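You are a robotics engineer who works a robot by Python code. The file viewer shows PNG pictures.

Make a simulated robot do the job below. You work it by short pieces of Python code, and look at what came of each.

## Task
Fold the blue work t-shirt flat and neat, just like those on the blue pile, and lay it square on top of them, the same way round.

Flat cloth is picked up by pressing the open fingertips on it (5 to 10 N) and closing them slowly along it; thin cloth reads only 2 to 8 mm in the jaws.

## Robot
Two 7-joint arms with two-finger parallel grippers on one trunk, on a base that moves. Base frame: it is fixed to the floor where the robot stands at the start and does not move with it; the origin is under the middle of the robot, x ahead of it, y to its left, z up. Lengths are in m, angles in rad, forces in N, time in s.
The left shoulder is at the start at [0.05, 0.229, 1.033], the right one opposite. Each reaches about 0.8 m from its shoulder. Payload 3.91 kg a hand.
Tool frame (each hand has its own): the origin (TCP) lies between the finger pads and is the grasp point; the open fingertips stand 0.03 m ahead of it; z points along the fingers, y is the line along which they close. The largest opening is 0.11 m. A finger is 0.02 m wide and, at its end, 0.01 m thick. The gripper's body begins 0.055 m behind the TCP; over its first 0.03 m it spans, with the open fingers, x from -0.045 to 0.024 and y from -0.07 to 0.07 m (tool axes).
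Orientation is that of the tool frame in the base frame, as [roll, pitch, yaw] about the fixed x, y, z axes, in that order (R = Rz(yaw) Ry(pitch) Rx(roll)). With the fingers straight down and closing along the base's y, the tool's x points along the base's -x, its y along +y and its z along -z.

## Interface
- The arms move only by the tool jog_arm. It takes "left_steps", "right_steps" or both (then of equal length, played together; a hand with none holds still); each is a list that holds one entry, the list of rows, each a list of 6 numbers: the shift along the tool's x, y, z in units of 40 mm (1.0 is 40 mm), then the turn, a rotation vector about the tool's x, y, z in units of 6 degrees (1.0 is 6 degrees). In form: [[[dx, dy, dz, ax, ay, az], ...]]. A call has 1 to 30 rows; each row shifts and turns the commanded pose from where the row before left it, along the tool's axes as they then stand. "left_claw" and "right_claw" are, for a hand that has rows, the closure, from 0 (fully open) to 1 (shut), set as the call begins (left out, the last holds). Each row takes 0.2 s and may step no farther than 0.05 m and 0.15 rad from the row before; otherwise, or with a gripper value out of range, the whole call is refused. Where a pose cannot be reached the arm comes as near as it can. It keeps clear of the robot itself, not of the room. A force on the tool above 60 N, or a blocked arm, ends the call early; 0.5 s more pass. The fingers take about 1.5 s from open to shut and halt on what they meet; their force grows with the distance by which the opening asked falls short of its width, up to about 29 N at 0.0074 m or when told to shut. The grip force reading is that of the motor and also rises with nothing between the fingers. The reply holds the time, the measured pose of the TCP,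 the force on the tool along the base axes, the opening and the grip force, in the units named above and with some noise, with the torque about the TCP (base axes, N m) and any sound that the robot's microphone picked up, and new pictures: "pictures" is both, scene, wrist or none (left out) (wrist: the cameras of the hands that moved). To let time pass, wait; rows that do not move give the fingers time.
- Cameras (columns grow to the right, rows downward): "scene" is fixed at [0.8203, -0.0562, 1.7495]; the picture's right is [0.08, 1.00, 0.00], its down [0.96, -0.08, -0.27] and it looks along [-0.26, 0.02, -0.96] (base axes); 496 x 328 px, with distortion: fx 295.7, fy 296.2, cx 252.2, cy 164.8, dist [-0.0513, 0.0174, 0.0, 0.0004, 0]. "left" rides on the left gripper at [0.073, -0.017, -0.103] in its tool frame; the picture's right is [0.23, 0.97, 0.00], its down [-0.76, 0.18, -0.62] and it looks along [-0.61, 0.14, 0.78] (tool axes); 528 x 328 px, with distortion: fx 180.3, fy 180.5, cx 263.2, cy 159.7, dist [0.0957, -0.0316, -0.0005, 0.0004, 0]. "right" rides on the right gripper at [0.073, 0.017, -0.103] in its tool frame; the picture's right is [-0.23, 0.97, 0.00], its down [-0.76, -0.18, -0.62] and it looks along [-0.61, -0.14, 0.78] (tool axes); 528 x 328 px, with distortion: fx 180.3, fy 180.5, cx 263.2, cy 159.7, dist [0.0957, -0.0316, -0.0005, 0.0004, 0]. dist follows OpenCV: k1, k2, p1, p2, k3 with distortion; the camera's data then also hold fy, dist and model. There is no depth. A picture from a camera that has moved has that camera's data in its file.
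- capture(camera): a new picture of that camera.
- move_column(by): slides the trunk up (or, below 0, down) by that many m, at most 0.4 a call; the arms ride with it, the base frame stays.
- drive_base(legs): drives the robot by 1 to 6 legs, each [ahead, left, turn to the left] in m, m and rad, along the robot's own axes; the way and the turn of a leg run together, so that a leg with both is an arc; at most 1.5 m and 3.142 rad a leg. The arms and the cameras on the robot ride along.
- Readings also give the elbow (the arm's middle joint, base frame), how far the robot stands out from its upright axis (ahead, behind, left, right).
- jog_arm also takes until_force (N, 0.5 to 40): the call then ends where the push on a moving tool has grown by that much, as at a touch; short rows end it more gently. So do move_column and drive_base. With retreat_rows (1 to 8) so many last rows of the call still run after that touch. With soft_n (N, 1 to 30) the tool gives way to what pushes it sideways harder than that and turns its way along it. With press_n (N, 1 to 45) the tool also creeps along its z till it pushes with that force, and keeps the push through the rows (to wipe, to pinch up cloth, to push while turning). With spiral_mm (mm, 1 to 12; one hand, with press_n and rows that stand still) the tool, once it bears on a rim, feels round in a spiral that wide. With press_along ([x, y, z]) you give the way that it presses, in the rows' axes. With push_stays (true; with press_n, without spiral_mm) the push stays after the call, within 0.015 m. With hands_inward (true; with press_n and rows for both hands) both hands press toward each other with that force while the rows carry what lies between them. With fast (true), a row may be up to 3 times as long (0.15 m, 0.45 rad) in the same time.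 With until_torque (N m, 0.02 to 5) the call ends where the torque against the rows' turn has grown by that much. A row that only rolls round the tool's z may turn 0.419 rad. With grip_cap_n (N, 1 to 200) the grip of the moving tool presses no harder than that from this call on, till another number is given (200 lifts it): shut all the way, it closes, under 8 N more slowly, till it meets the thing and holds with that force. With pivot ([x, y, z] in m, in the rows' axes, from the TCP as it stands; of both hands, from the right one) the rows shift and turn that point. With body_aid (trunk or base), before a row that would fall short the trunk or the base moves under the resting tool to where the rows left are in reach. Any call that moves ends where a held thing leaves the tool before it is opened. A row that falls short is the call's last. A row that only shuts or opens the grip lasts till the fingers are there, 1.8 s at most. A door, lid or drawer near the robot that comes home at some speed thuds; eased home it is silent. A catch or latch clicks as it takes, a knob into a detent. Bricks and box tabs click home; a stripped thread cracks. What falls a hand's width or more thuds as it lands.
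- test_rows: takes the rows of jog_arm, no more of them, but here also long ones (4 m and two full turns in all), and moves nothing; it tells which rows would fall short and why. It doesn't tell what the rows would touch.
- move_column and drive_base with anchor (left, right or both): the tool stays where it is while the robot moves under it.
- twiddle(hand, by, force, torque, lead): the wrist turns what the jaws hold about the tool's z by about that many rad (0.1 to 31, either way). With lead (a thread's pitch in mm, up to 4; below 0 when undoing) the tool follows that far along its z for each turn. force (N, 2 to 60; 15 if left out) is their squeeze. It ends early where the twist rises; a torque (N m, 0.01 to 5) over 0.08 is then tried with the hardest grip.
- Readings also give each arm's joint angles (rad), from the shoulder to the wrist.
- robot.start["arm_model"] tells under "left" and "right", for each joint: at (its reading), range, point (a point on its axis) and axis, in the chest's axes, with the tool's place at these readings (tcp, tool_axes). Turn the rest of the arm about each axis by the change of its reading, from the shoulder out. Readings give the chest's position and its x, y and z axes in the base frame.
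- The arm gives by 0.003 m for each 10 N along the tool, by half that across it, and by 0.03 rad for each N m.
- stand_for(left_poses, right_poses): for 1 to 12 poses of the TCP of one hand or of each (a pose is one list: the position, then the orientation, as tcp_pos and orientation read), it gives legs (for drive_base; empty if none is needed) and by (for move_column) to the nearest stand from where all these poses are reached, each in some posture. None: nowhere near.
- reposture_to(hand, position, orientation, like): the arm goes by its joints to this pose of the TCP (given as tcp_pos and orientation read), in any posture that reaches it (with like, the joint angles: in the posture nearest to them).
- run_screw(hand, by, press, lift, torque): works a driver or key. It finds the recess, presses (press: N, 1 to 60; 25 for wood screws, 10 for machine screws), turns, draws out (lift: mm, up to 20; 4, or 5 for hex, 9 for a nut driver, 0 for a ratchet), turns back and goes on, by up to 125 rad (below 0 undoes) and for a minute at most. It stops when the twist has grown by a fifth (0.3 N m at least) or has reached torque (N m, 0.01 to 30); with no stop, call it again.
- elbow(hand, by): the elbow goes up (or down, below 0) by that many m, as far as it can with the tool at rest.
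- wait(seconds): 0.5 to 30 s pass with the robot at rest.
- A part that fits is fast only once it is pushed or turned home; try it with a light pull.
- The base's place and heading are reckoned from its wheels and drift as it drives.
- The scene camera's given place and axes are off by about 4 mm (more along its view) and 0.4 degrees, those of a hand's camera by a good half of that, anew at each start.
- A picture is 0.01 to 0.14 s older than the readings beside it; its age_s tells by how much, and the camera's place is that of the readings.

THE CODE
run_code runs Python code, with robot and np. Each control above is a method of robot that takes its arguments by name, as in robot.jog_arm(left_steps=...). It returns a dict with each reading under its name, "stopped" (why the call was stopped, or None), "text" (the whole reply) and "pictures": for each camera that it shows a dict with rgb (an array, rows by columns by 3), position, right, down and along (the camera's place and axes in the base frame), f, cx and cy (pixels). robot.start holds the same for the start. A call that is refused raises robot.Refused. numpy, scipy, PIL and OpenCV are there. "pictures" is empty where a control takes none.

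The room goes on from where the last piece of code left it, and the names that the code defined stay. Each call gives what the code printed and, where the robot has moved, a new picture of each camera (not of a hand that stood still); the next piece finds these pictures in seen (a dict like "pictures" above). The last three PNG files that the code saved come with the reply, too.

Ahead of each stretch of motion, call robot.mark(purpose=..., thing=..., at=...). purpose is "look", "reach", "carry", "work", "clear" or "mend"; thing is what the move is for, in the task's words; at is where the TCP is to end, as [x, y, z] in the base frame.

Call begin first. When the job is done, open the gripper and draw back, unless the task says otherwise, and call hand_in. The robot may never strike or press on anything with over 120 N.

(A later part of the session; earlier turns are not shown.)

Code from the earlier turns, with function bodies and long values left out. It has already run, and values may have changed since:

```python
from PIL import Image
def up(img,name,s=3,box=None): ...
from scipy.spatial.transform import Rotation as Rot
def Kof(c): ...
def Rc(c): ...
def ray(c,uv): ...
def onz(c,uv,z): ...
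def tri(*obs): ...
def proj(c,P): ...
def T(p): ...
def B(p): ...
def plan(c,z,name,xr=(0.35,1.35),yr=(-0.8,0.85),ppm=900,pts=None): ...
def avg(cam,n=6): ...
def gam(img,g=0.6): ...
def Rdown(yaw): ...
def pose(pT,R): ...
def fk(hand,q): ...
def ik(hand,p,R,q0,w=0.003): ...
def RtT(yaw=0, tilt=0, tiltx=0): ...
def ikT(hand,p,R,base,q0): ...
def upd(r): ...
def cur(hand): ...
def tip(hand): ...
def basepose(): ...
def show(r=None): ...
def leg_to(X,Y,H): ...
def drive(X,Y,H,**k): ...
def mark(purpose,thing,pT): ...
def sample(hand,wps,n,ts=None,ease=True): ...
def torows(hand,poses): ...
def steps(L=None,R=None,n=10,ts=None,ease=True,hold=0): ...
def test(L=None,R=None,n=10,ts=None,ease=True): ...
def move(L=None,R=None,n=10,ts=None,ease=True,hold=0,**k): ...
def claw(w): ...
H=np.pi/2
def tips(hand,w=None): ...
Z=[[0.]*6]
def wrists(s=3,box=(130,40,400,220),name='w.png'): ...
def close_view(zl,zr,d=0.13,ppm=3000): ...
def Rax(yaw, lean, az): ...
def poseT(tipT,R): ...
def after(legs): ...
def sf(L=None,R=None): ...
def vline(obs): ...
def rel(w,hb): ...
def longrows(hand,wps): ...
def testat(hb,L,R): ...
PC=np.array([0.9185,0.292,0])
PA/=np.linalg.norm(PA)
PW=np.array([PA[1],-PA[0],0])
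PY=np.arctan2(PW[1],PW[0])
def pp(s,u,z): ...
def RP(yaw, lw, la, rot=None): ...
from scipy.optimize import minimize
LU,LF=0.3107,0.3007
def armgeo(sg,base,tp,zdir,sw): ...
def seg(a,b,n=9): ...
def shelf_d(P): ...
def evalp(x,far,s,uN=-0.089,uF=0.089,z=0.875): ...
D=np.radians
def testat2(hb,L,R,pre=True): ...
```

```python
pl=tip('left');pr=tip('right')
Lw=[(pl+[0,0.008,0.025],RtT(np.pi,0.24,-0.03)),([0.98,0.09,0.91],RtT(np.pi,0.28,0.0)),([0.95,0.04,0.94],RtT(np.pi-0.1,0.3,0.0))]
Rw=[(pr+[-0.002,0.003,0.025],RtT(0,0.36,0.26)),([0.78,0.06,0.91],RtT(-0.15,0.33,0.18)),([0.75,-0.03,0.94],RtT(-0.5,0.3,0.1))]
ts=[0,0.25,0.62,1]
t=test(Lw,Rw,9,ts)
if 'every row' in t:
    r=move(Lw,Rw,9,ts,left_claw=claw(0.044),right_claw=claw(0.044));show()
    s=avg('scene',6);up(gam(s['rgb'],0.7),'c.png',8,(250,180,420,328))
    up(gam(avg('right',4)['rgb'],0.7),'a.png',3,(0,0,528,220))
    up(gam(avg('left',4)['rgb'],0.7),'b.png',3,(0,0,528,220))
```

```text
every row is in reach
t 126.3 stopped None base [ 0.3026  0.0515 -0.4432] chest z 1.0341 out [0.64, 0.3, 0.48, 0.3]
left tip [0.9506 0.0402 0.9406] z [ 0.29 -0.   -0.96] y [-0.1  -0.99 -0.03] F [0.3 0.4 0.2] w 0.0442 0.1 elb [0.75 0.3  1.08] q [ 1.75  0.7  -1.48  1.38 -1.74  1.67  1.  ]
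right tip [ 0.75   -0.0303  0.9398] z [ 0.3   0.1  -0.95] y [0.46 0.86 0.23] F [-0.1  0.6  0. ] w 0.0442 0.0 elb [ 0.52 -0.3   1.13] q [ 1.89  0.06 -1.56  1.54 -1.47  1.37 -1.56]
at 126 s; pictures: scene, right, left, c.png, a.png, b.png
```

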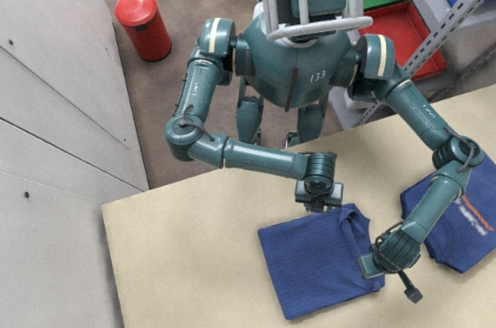

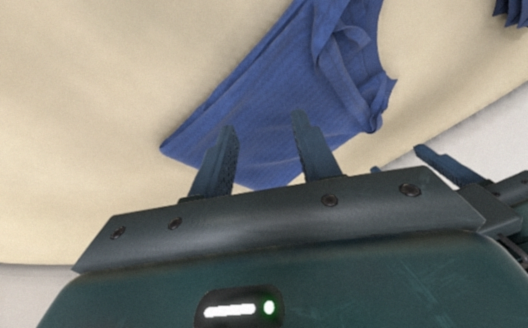

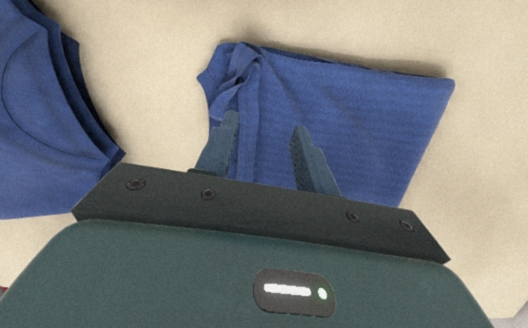

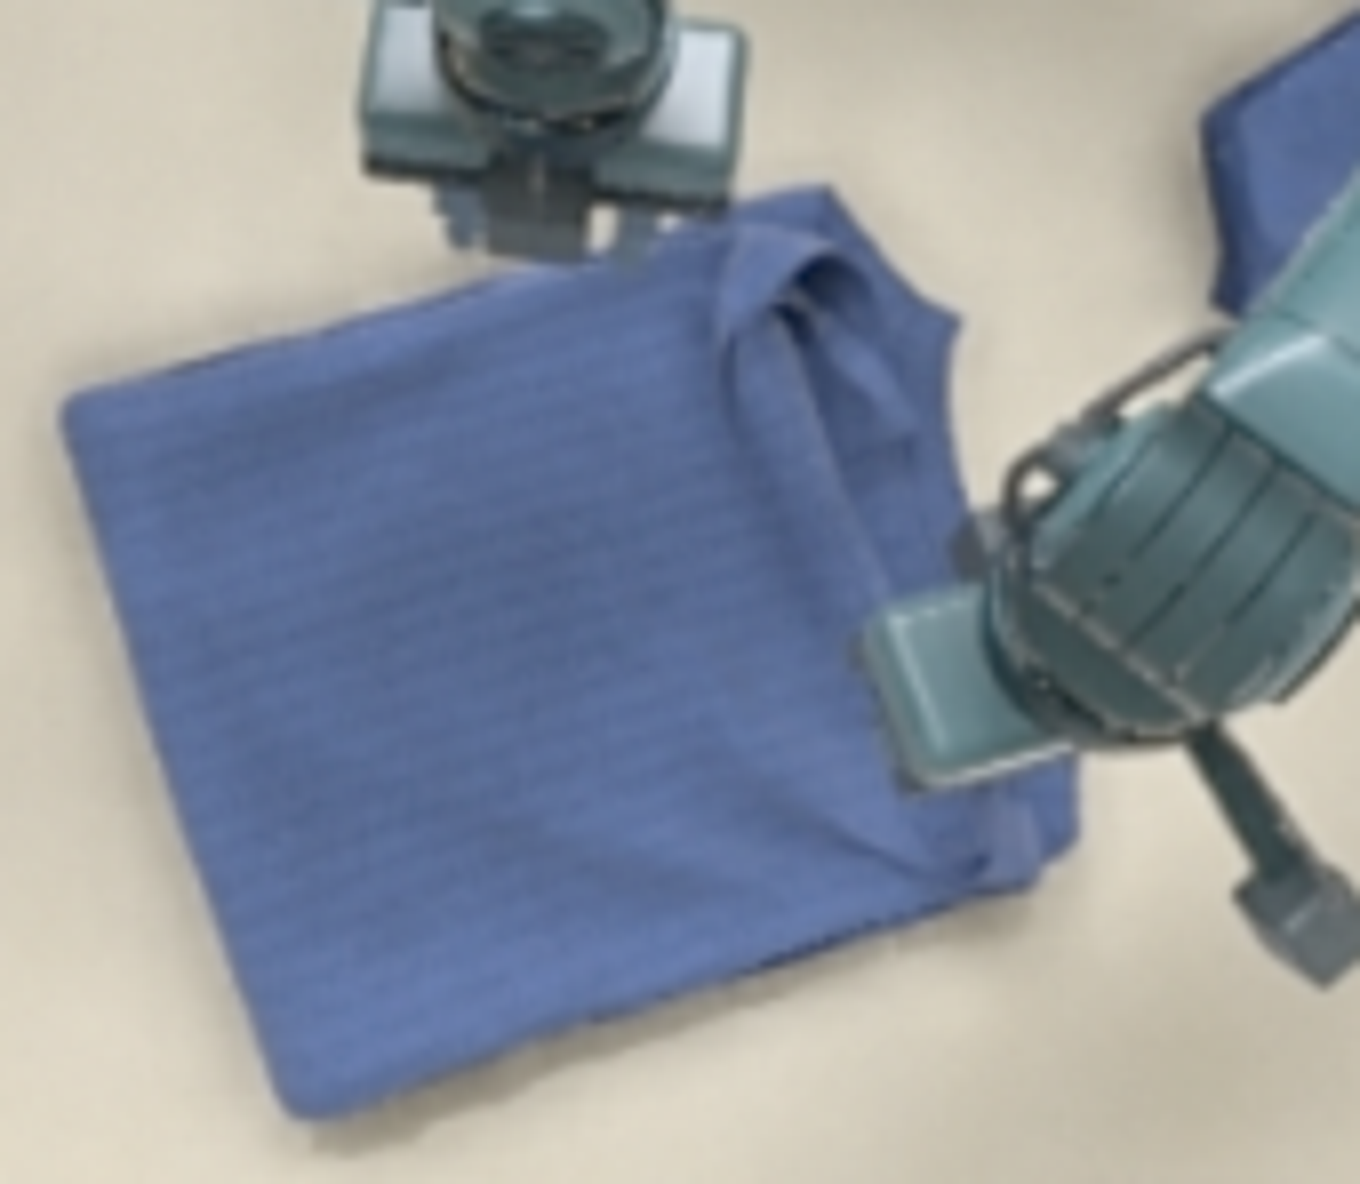

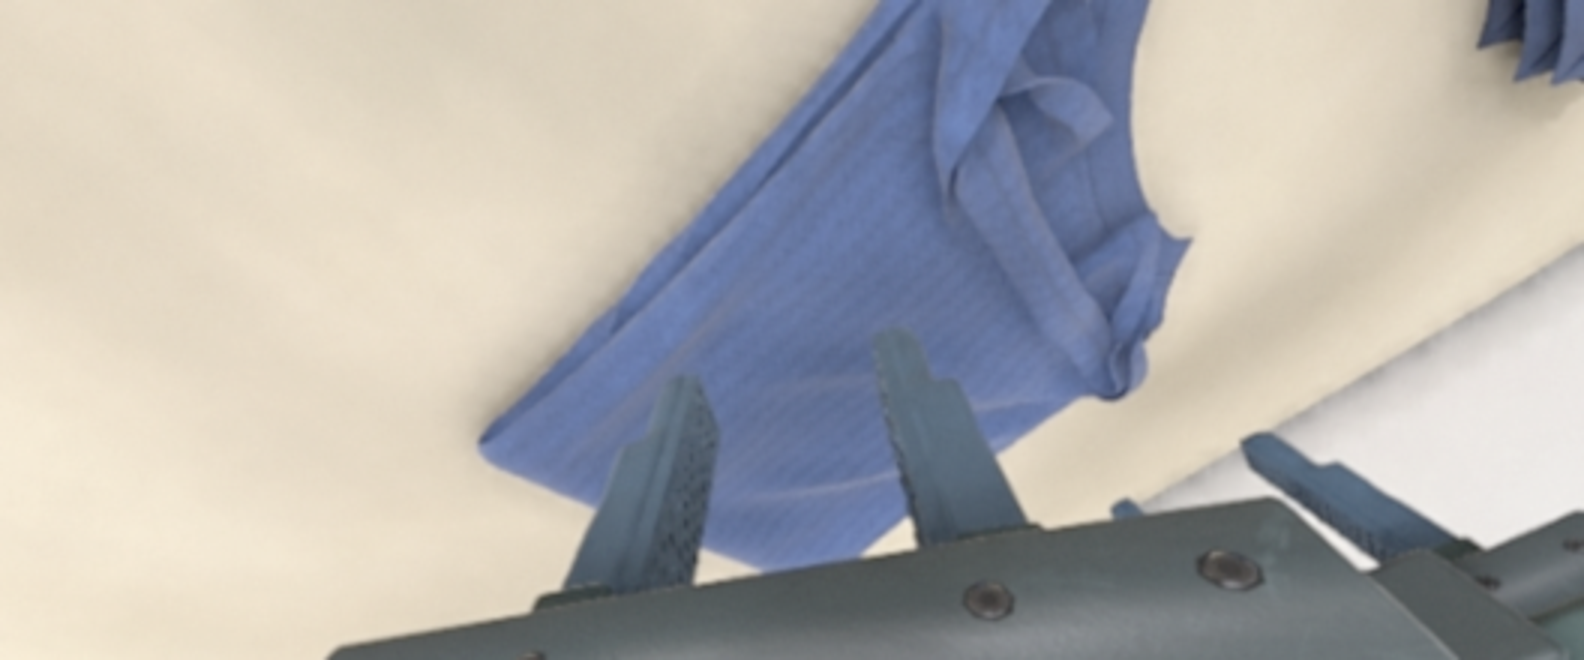

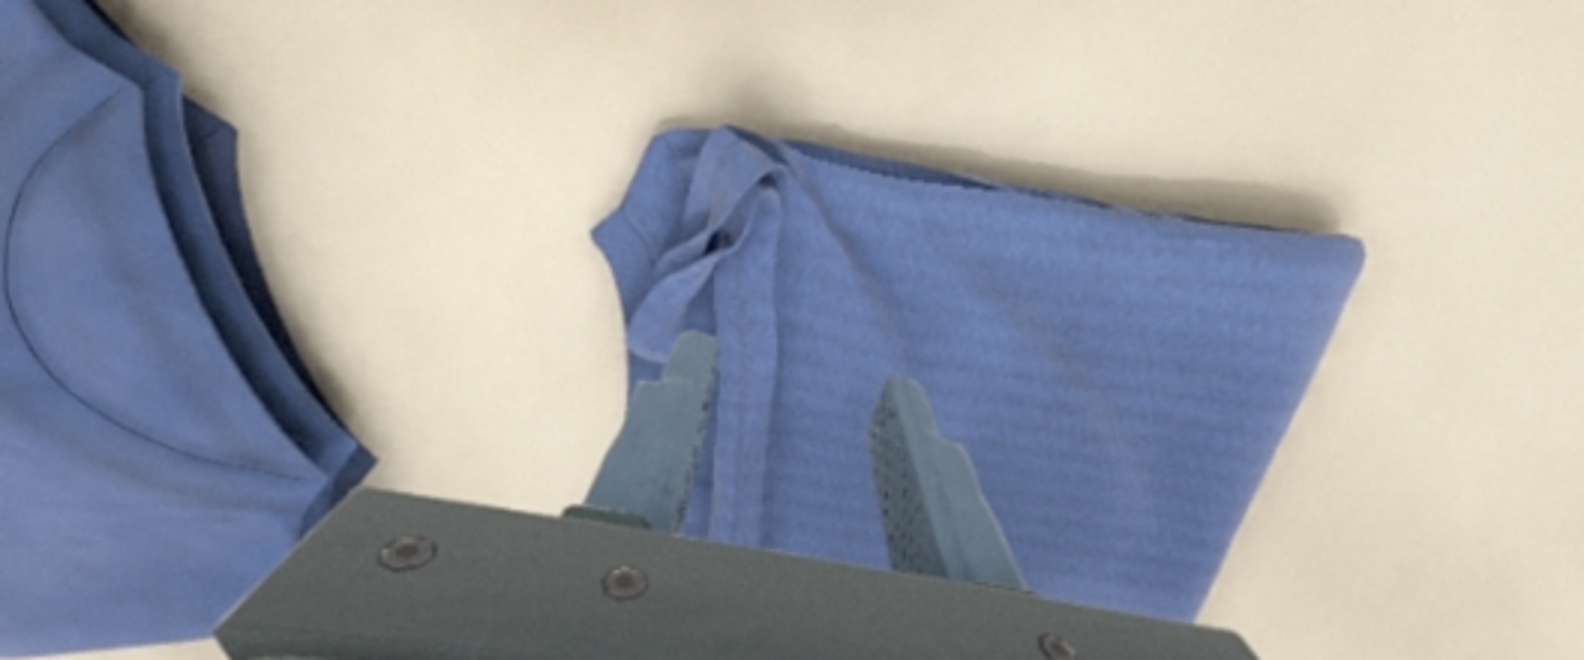

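```python
l1=avg('left',4);r1=avg('right',4)
a=plan(l1,0.832,None,xr=(0.72,1.06),yr=(-0.1,0.2),ppm=2500)
b=plan(r1,0.832,None,xr=(0.72,1.06),yr=(-0.1,0.2),ppm=2500)
c=plan(s,0.832,None,xr=(0.72,1.06),yr=(-0.1,0.2),ppm=2500)
Image.fromarray(gam(np.hstack([b,a,c]),0.7)).save('a.png')
```

```text
at 126 s; pictures: none, as the robot has not moved
```

View /workdir/runs/start0/a.png

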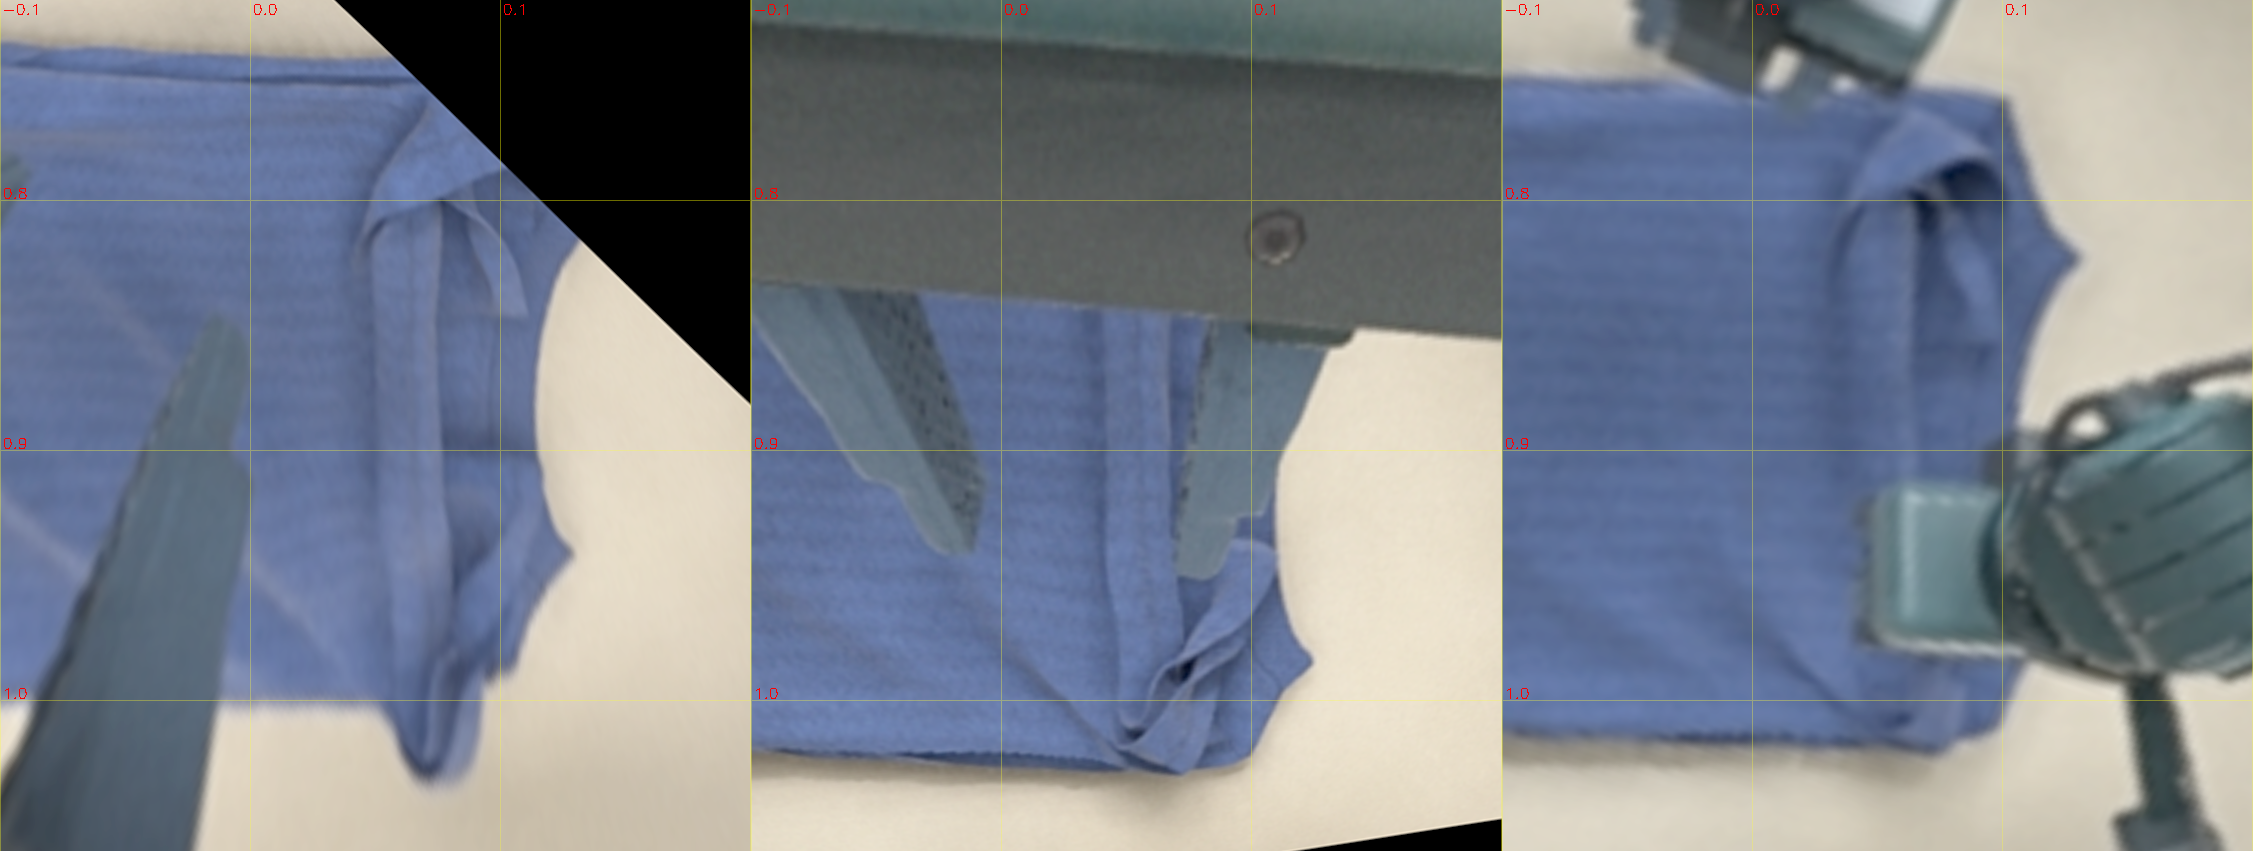

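```python
mark('mend','blue work t-shirt',[0.91,0.095,0.856])
Lw=[([0.915,0.018,0.875],RtT(H+0.2,0.04)),([0.91,0.02,0.8265],RtT(H,0))]
Rw=[([0.73,-0.27,0.95],RtT(-1.8,0.25,0)),([0.715,-0.34,0.95],RtT(-2.2,0.2,-0.1))]
ts=[0,0.72,1]
t=test(Lw,Rw,17,ts)
if 'every row' in t:
    r=move(Lw,Rw,17,ts,left_claw=claw(0.09));show()
    r=move([([0.91,0.068,0.8265],RtT(H,0))],None,5);show()
    s=avg('scene',4);_=plan(s,0.815,'plan.png',xr=(0.65,1.1),yr=(-0.35,0.3),ppm=2000)
    up(gam(avg('left',4)['rgb'],0.7),'b.png',3,(0,0,528,220))
```

```text
every row is in reach
t 130.3 stopped None base [ 0.3026  0.0515 -0.4432] chest z 1.0335 out [0.63, 0.3, 0.46, 0.47]
left tip [0.9105 0.0203 0.8262] z [ 0.01  0.   -1.  ] y [-1.   -0.01 -0.01] F [-0.3  0.7  0.2] w 0.0894 0.1 elb [0.76 0.28 1.03] q [ 1.57  0.64 -1.52  1.29 -1.59  1.61 -0.46]
right tip [ 0.714  -0.3395  0.9505] z [ 0.2  -0.1  -0.98] y [ 0.79 -0.57  0.22] F [ 0.3  0.2 -0.6] w 0.0442 0.1 elb [ 0.4  -0.43  1.13] q [ 1.97  0.65 -1.73  1.56 -1.43  1.52 -0.49]
t 131.7 stopped None base [ 0.3026  0.0515 -0.4432] chest z 1.0351 out [0.61, 0.3, 0.49, 0.47]
left tip [0.9107 0.0678 0.826 ] z [-0. -0. -1.] y [-1.  0.  0.] F [0.1 0.3 0.4] w 0.0894 0.1 elb [0.75 0.32 1.04] q [ 1.57  0.78 -1.54  1.39 -1.57  1.6  -0.51]
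right tip [ 0.7139 -0.3405  0.9509] z [ 0.2  -0.1  -0.98] y [ 0.79 -0.57  0.22] F [ 0.2 -0.  -0.8] w 0.0442 0.0 elb [ 0.39 -0.43  1.13] q [ 1.97  0.65 -1.73  1.56 -1.43  1.52 -0.5 ]
at 132 s; pictures: scene, right, left, plan.png, b.png
```

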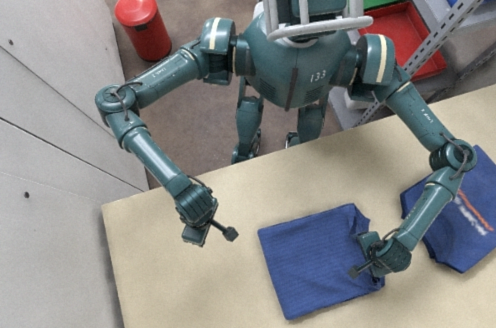

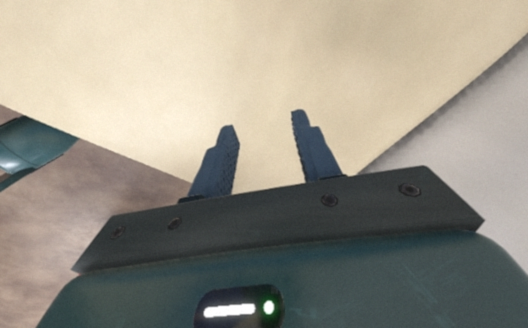

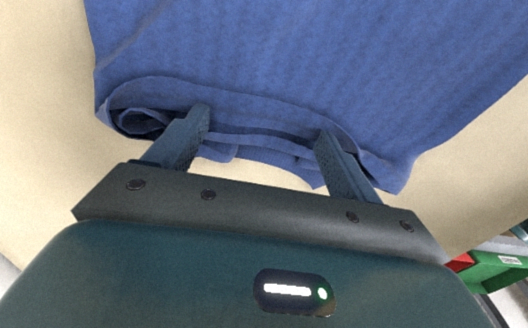

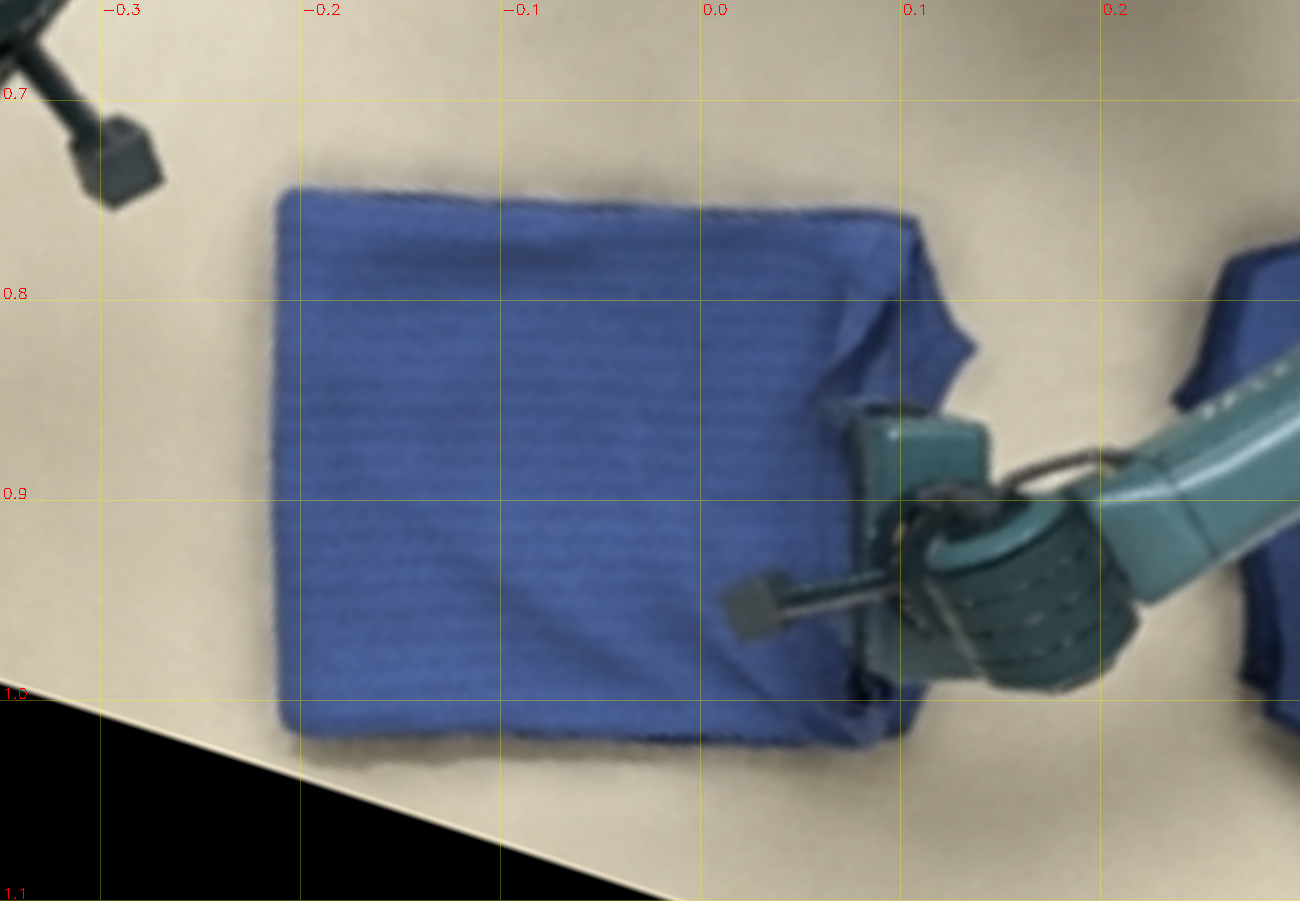

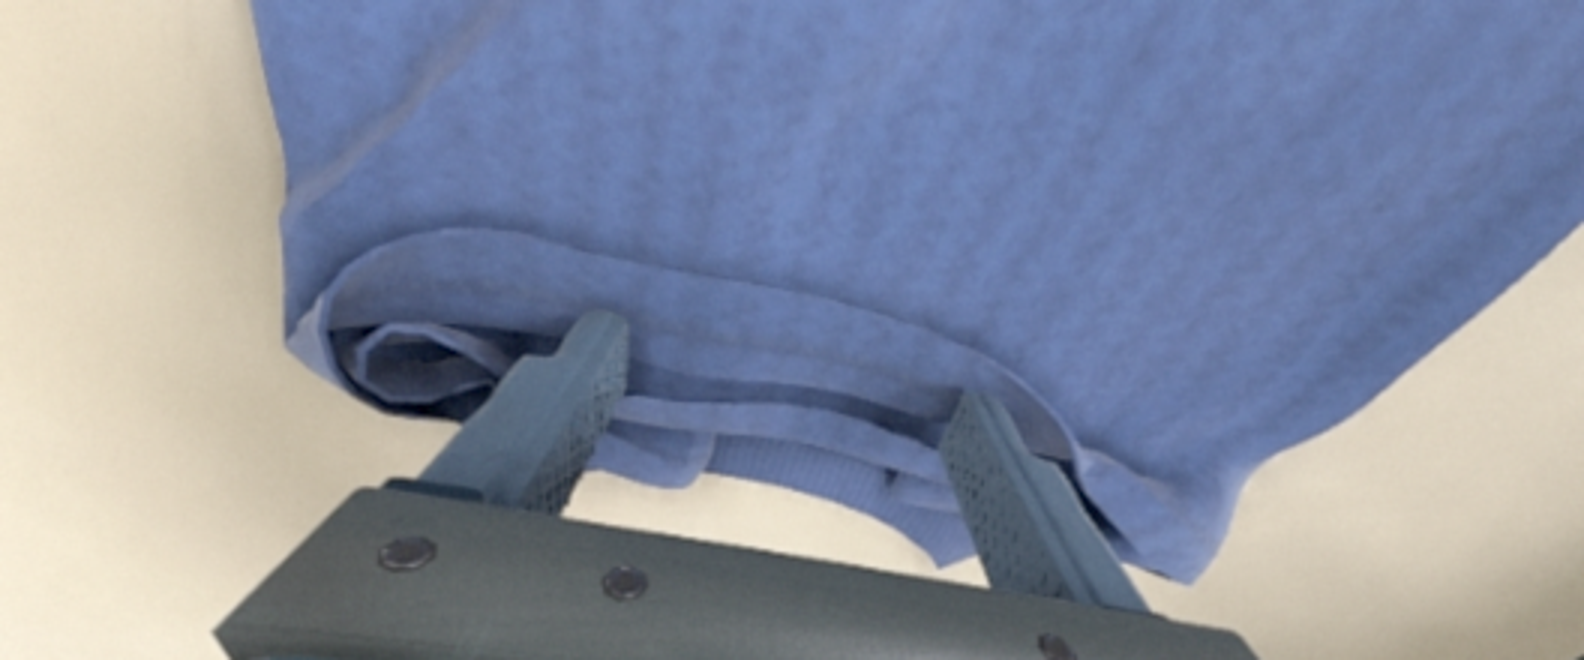

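```python
r=move([([0.91,0.072,0.8228],RtT(H,0)),([0.91,0.108,0.8215],RtT(H,0))],None,6,[0,0.25,1]);show()
s=avg('scene',4);_=plan(s,0.815,'plan.png',xr=(0.65,1.1),yr=(-0.35,0.3),ppm=2000)
up(gam(avg('left',4)['rgb'],0.7),'b.png',3,(0,0,528,220))
```

```text
t 133.8 stopped None base [ 0.3026  0.0515 -0.4432] chest z 1.0351 out [0.6, 0.3, 0.52, 0.47]
left tip [0.9098 0.1083 0.8219] z [-0.  0. -1.] y [-1.    0.01  0.  ] F [-0.1  0.7  0.3] w 0.0894 0.1 elb [0.74 0.35 1.03] q [ 1.56  0.89 -1.54  1.46 -1.58  1.6  -0.56]
right tip [ 0.7139 -0.3404  0.9509] z [ 0.2  -0.1  -0.98] y [ 0.79 -0.57  0.22] F [ 0.1  0.2 -0.5] w 0.0442 0.1 elb [ 0.39 -0.43  1.13] q [ 1.97  0.65 -1.73  1.56 -1.43  1.52 -0.5 ]
at 134 s; pictures: scene, left, plan.png, b.png
```

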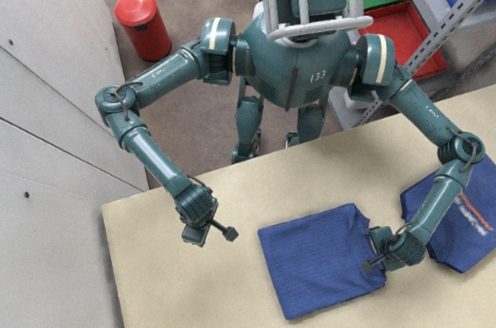

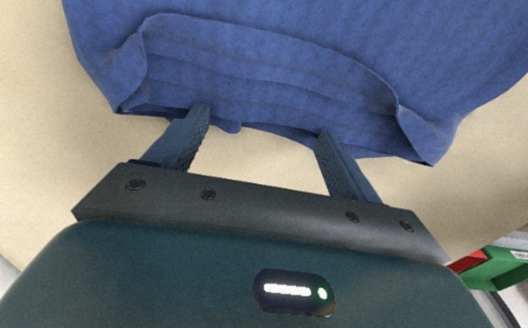

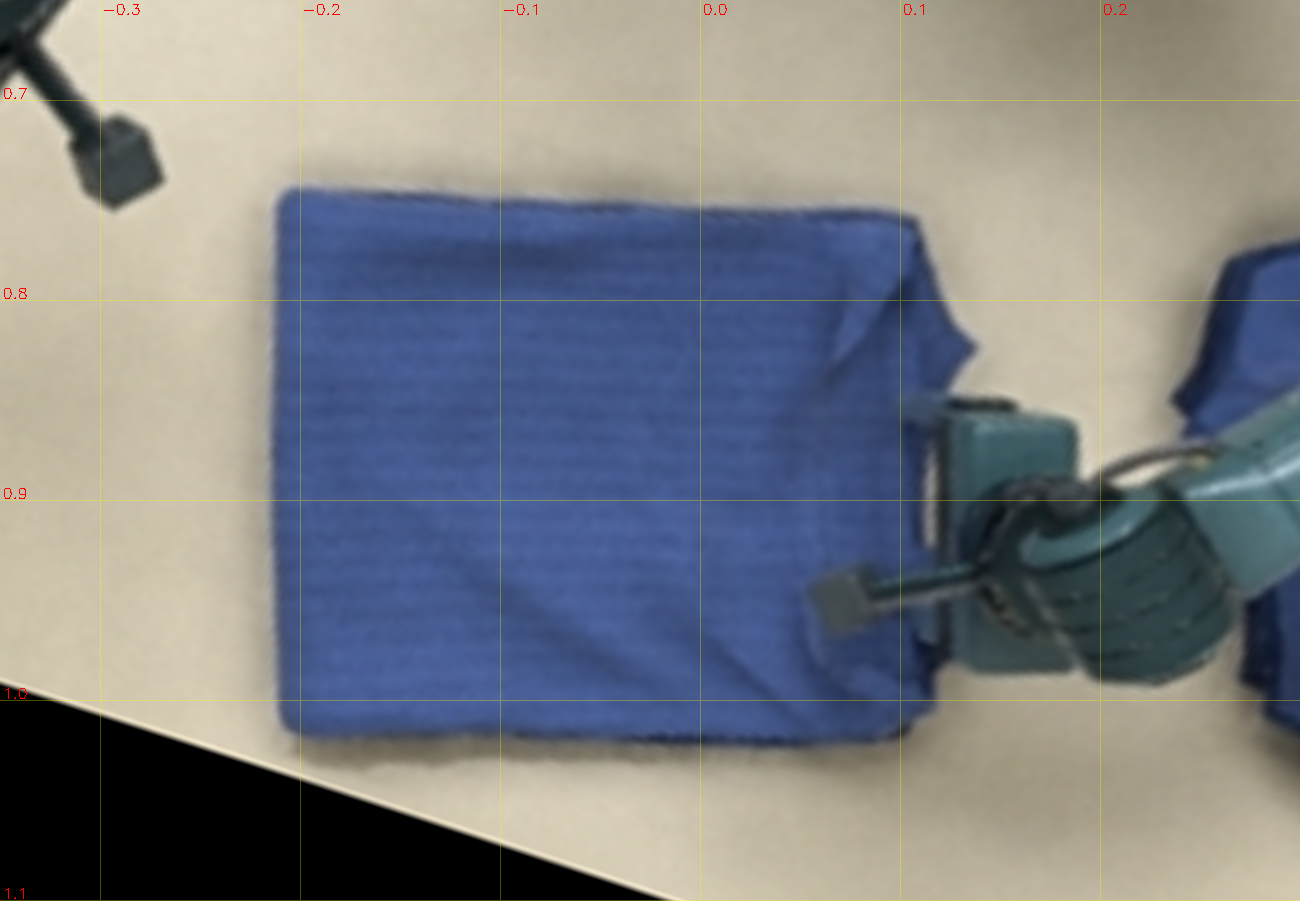

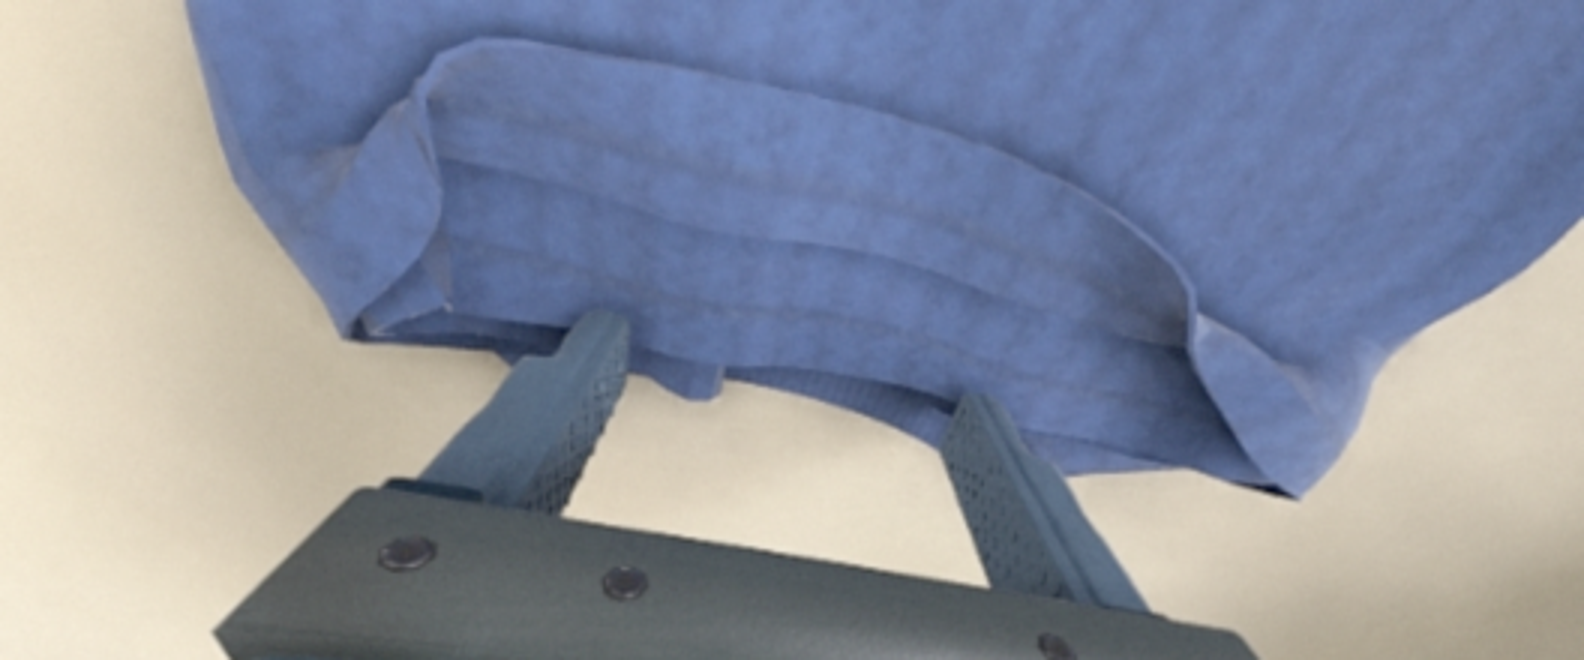

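```python
mark('reach','blue work t-shirt',[0.885,-0.195,0.84])
Lw=[([0.91,0.108,0.86],RtT(H,0.04)),([0.86,-0.03,0.94],RtT(H+0.35,0.2,-0.1))]
Rw=[([0.712,-0.345,0.95],RtT(-2.4,0.18,-0.12)),([0.70,-0.40,0.95],RtT(-3.2,0.12,-0.2))]
ts=[0,0.25,1]
t=test(Lw,Rw,10,ts)
if 'every row' in t:
    r=move(Lw,Rw,10,ts,left_claw=claw(0.044));show()
    r=drive(0.305,-0.27,D(35));show()
    s=avg('scene',4);_=plan(s,0.815,'plan.png',xr=(0.65,1.1),yr=(-0.35,0.3),ppm=2000)
```

```text
every row is in reach
t 136.4 stopped None base [ 0.3026  0.0516 -0.4432] chest z 1.0341 out [0.62, 0.3, 0.46, 0.48]
left tip [ 0.8597 -0.0301  0.9398] z [ 0.2  -0.09 -0.97] y [-0.92 -0.36 -0.16] F [0.2 0.6 0.1] w 0.0442 0.2 elb [0.75 0.28 1.09] q [ 1.76  0.62 -1.46  1.57 -1.6   1.66  0.18]
right tip [ 0.7    -0.3997  0.9499] z [ 0.11 -0.2  -0.97] y [-0.06 -0.98  0.19] F [ 0.7  0.2 -0.6] w 0.0442 0.1 elb [ 0.39 -0.44  1.14] q [ 2.01  0.67 -1.82  1.48 -1.46  1.59  0.37]
t 139.9 stopped None base [ 0.3031 -0.2717  0.6278] chest z 1.0342 out [0.62, 0.3, 0.46, 0.48]
left tip [0.6409 0.1817 0.9393] z [ 0.18  0.13 -0.98] y [-0.12 -0.98 -0.15] F [-0.3  0.4  0. ] w 0.0442 0.1 elb [0.32 0.23 1.09] q [ 1.76  0.62 -1.46  1.57 -1.6   1.66  0.18]
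right tip [ 0.8909 -0.1337  0.9497] z [ 0.23  0.01 -0.97] y [ 0.84 -0.51  0.19] F [ 0.1  0.5 -1. ] w 0.0442 0.0 elb [ 0.77 -0.43  1.14] q [ 2.01  0.67 -1.82  1.48 -1.46  1.59  0.37]
at 140 s; pictures: scene, right, left, plan.png
```

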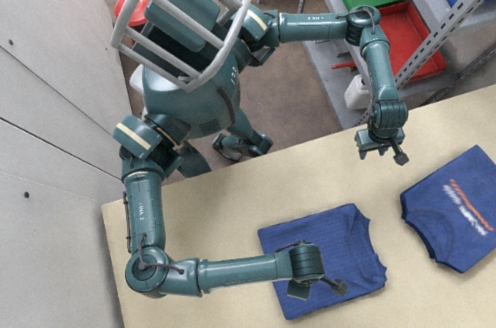

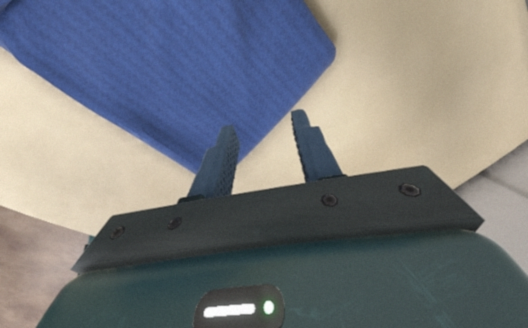

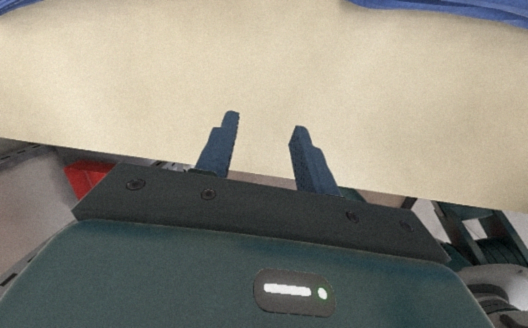

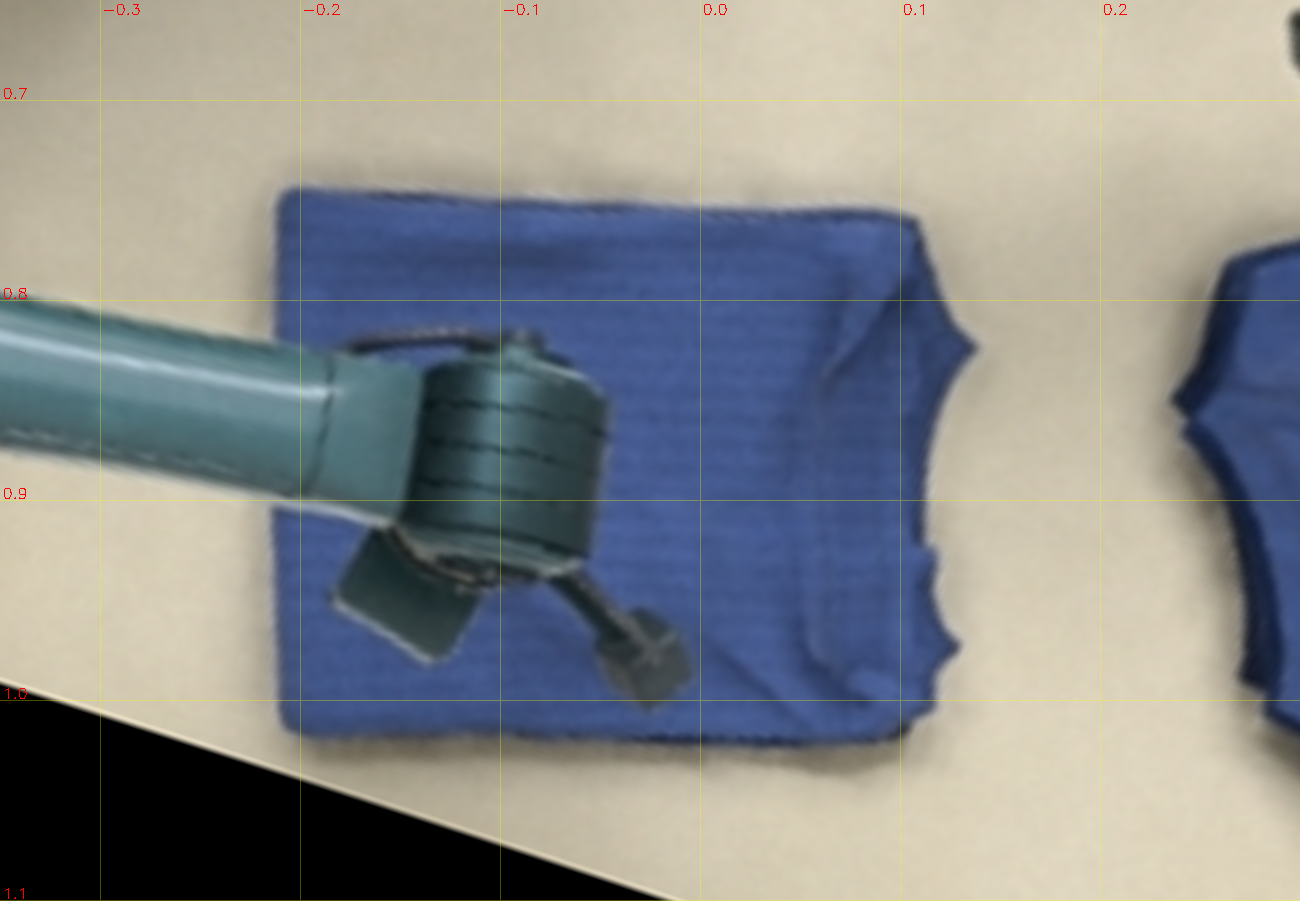

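```python
Lw=[([0.76,-0.08,0.915],RtT(np.pi,0.40,0.17)),([0.79,-0.195,0.86],RtT(np.pi,0.45,0.2))]
Rw=[([0.965,-0.185,0.905],RtT(np.pi+0.15,0.40,0.17)),([0.972,-0.195,0.86],RtT(np.pi,0.42,0.2))]
ts=[0,0.68,1]
t=test(Lw,Rw,14,ts)
if 'every row' in t:
    r=move(Lw,Rw,14,ts);show()
    close_view(0.82,0.818,d=0.11,ppm=3500)
    s=avg('scene',4);_=plan(s,0.815,'plan.png',xr=(0.65,1.1),yr=(-0.35,0.3),ppm=2000)
```

```text
every row is in reach
t 143.5 stopped None base [ 0.303  -0.2718  0.6278] chest z 1.0353 out [0.6, 0.3, 0.3, 0.54]
left tip [ 0.79   -0.1954  0.8603] z [ 0.43  0.18 -0.88] y [ 0.   -0.98 -0.2 ] F [-0.6  0.2  0. ] w 0.0442 0.0 elb [0.51 0.   1.06] q [ 1.68 -0.38 -1.61  1.25 -1.94  1.45  0.98]
right tip [ 0.9714 -0.1957  0.8599] z [ 0.41  0.18 -0.9 ] y [ 0.   -0.98 -0.19] F [ 0.3  0.3 -1.1] w 0.0442 0.0 elb [ 0.77 -0.52  1.08] q [ 1.85  0.98 -1.89  1.65 -1.79  1.19  1.4 ]
at 144 s; pictures: scene, right, left, a.png, plan.png
```

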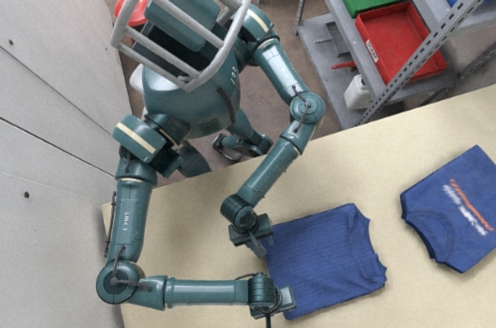

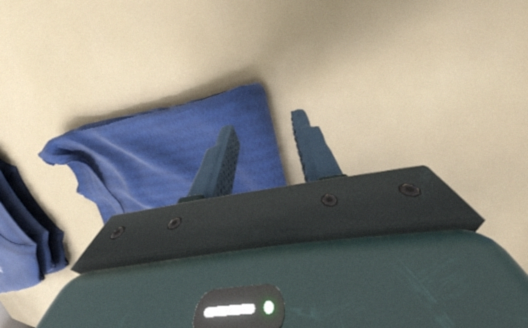

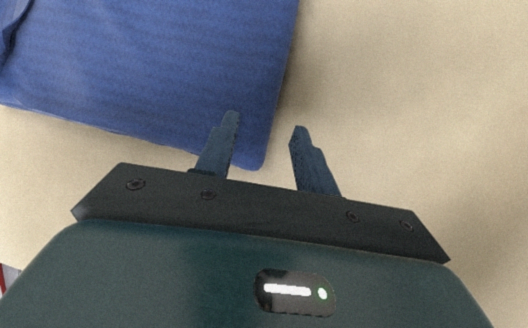

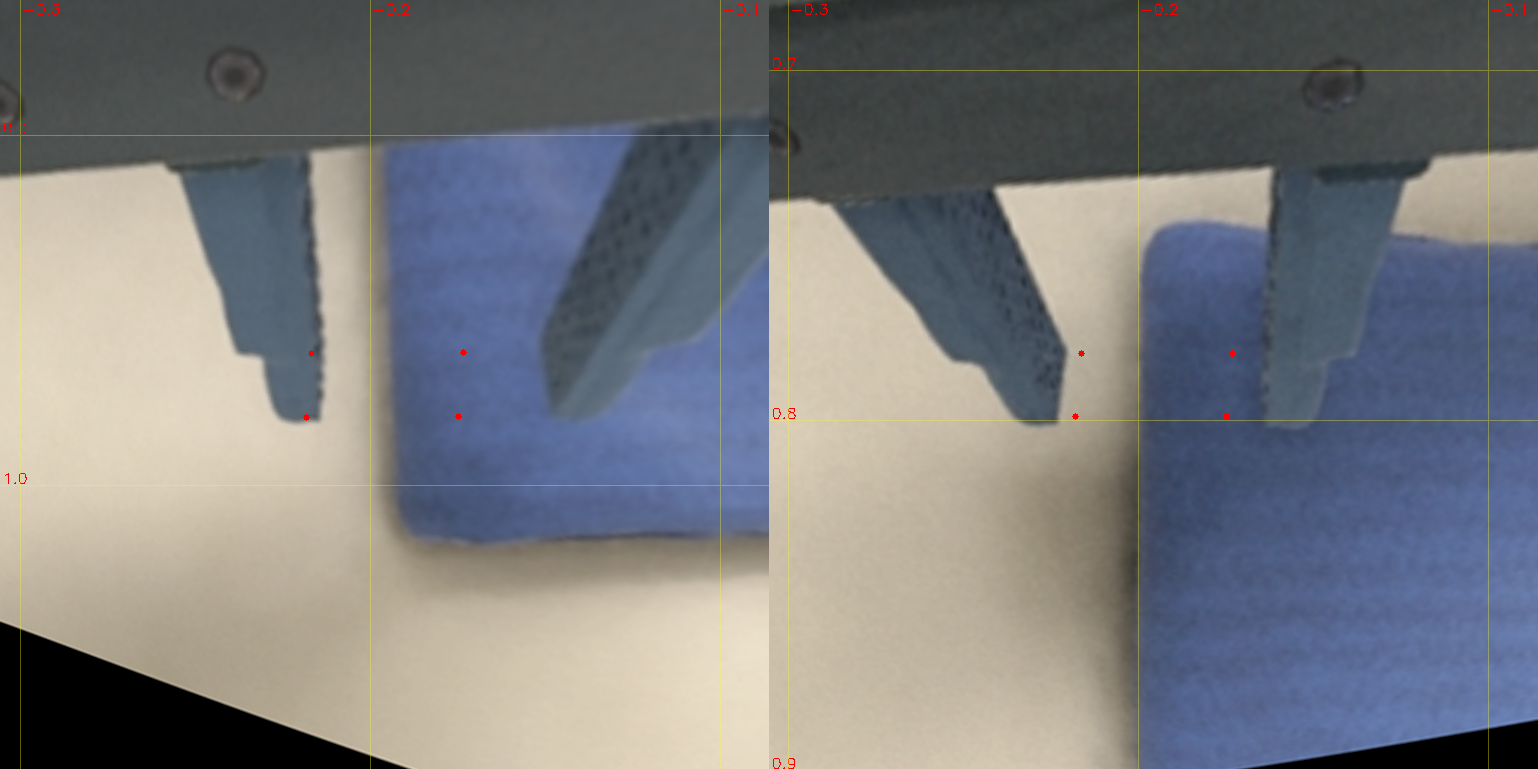

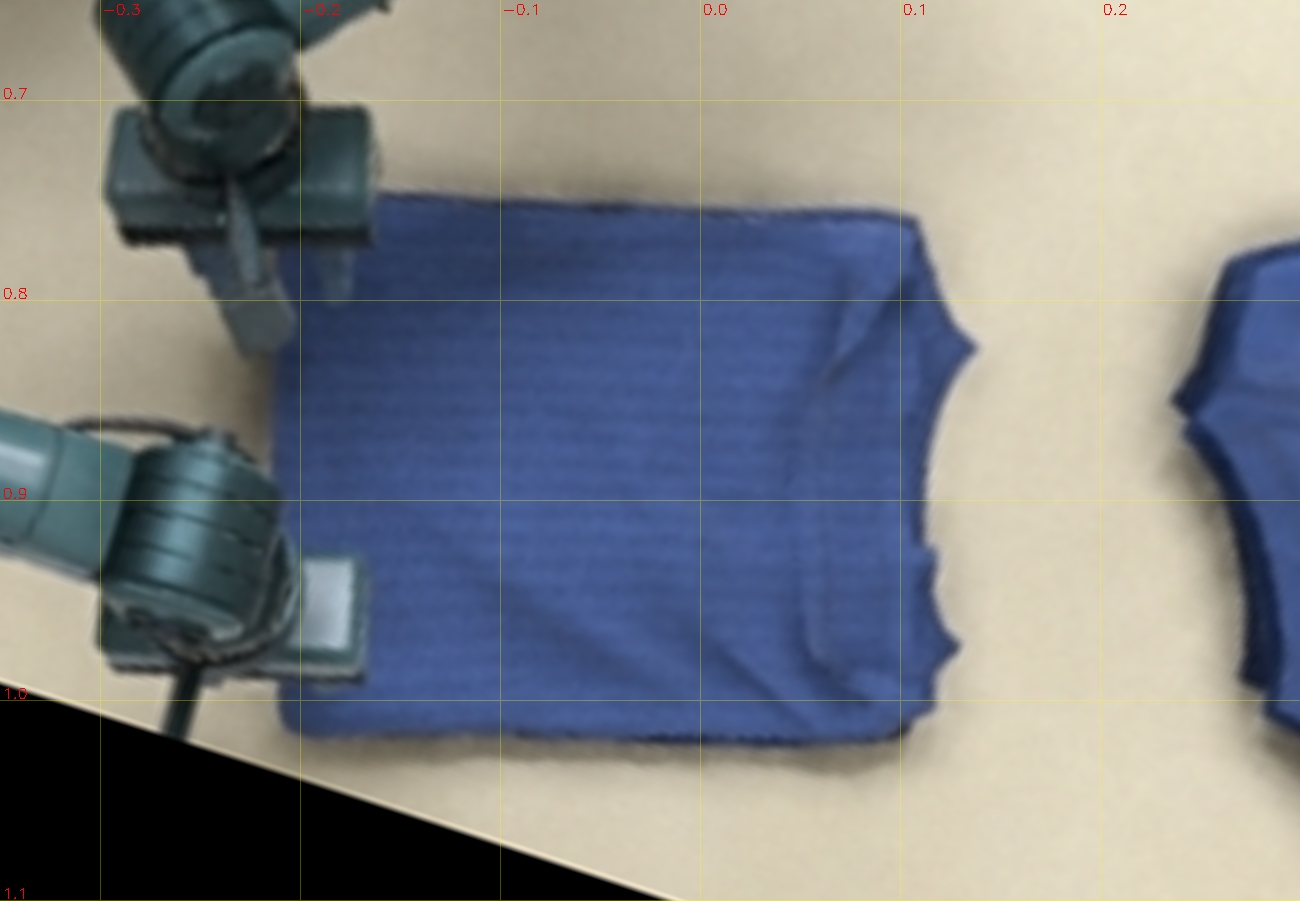

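```python
Lw=[([0.792,-0.183,0.827],RtT(np.pi,0.45,0.2))];Rw=[([0.972,-0.178,0.824],RtT(np.pi,0.42,0.2))]
t=test(Lw,Rw,4)
if 'every row' in t:
    r=move(Lw,Rw,4);show()
    r=upd(robot.jog_arm(left_steps=[Z*7],right_steps=[Z*7],press_n=8));show()
    wrists(name='w0.png',box=(130,20,400,200))
```

```text
every row is in reach
t 144.8 stopped None base [ 0.303  -0.2718  0.6278] chest z 1.0353 out [0.62, 0.3, 0.3, 0.54]
left tip [ 0.7913 -0.1819  0.8269] z [ 0.43  0.18 -0.88] y [ 0.   -0.98 -0.2 ] F [-0.6  0.5  0.2] w 0.0442 0.0 elb [0.51 0.02 1.05] q [ 1.62 -0.34 -1.67  1.27 -1.98  1.4   1.  ]
right tip [ 0.9727 -0.1773  0.8235] z [ 0.41  0.19 -0.89] y [ 0.   -0.98 -0.2 ] F [-0.1  0.2 -1. ] w 0.0442 0.0 elb [ 0.78 -0.5   1.07] q [ 1.77  0.93 -1.9   1.61 -1.85  1.12  1.46]
t 146.5 stopped None base [ 0.3028 -0.2718  0.6278] chest z 1.0354 out [0.62, 0.3, 0.3, 0.53]
left tip [ 0.7973 -0.1805  0.8143] z [ 0.44  0.18 -0.88] y [-0.   -0.98 -0.2 ] F [-5.4  0.   8. ] w 0.0441 0.1 elb [0.51 0.01 1.04] q [ 1.59 -0.35 -1.69  1.23 -1.99  1.36  0.98]
right tip [ 0.9782 -0.1747  0.8117] z [ 0.41  0.18 -0.89] y [-0.   -0.98 -0.2 ] F [-2.1 -2.3  5.3] w 0.0445 1.1 elb [ 0.78 -0.49  1.06] q [ 1.74  0.91 -1.9   1.57 -1.86  1.09  1.45]
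at 148 s; pictures: scene, right, left, w0.png
```

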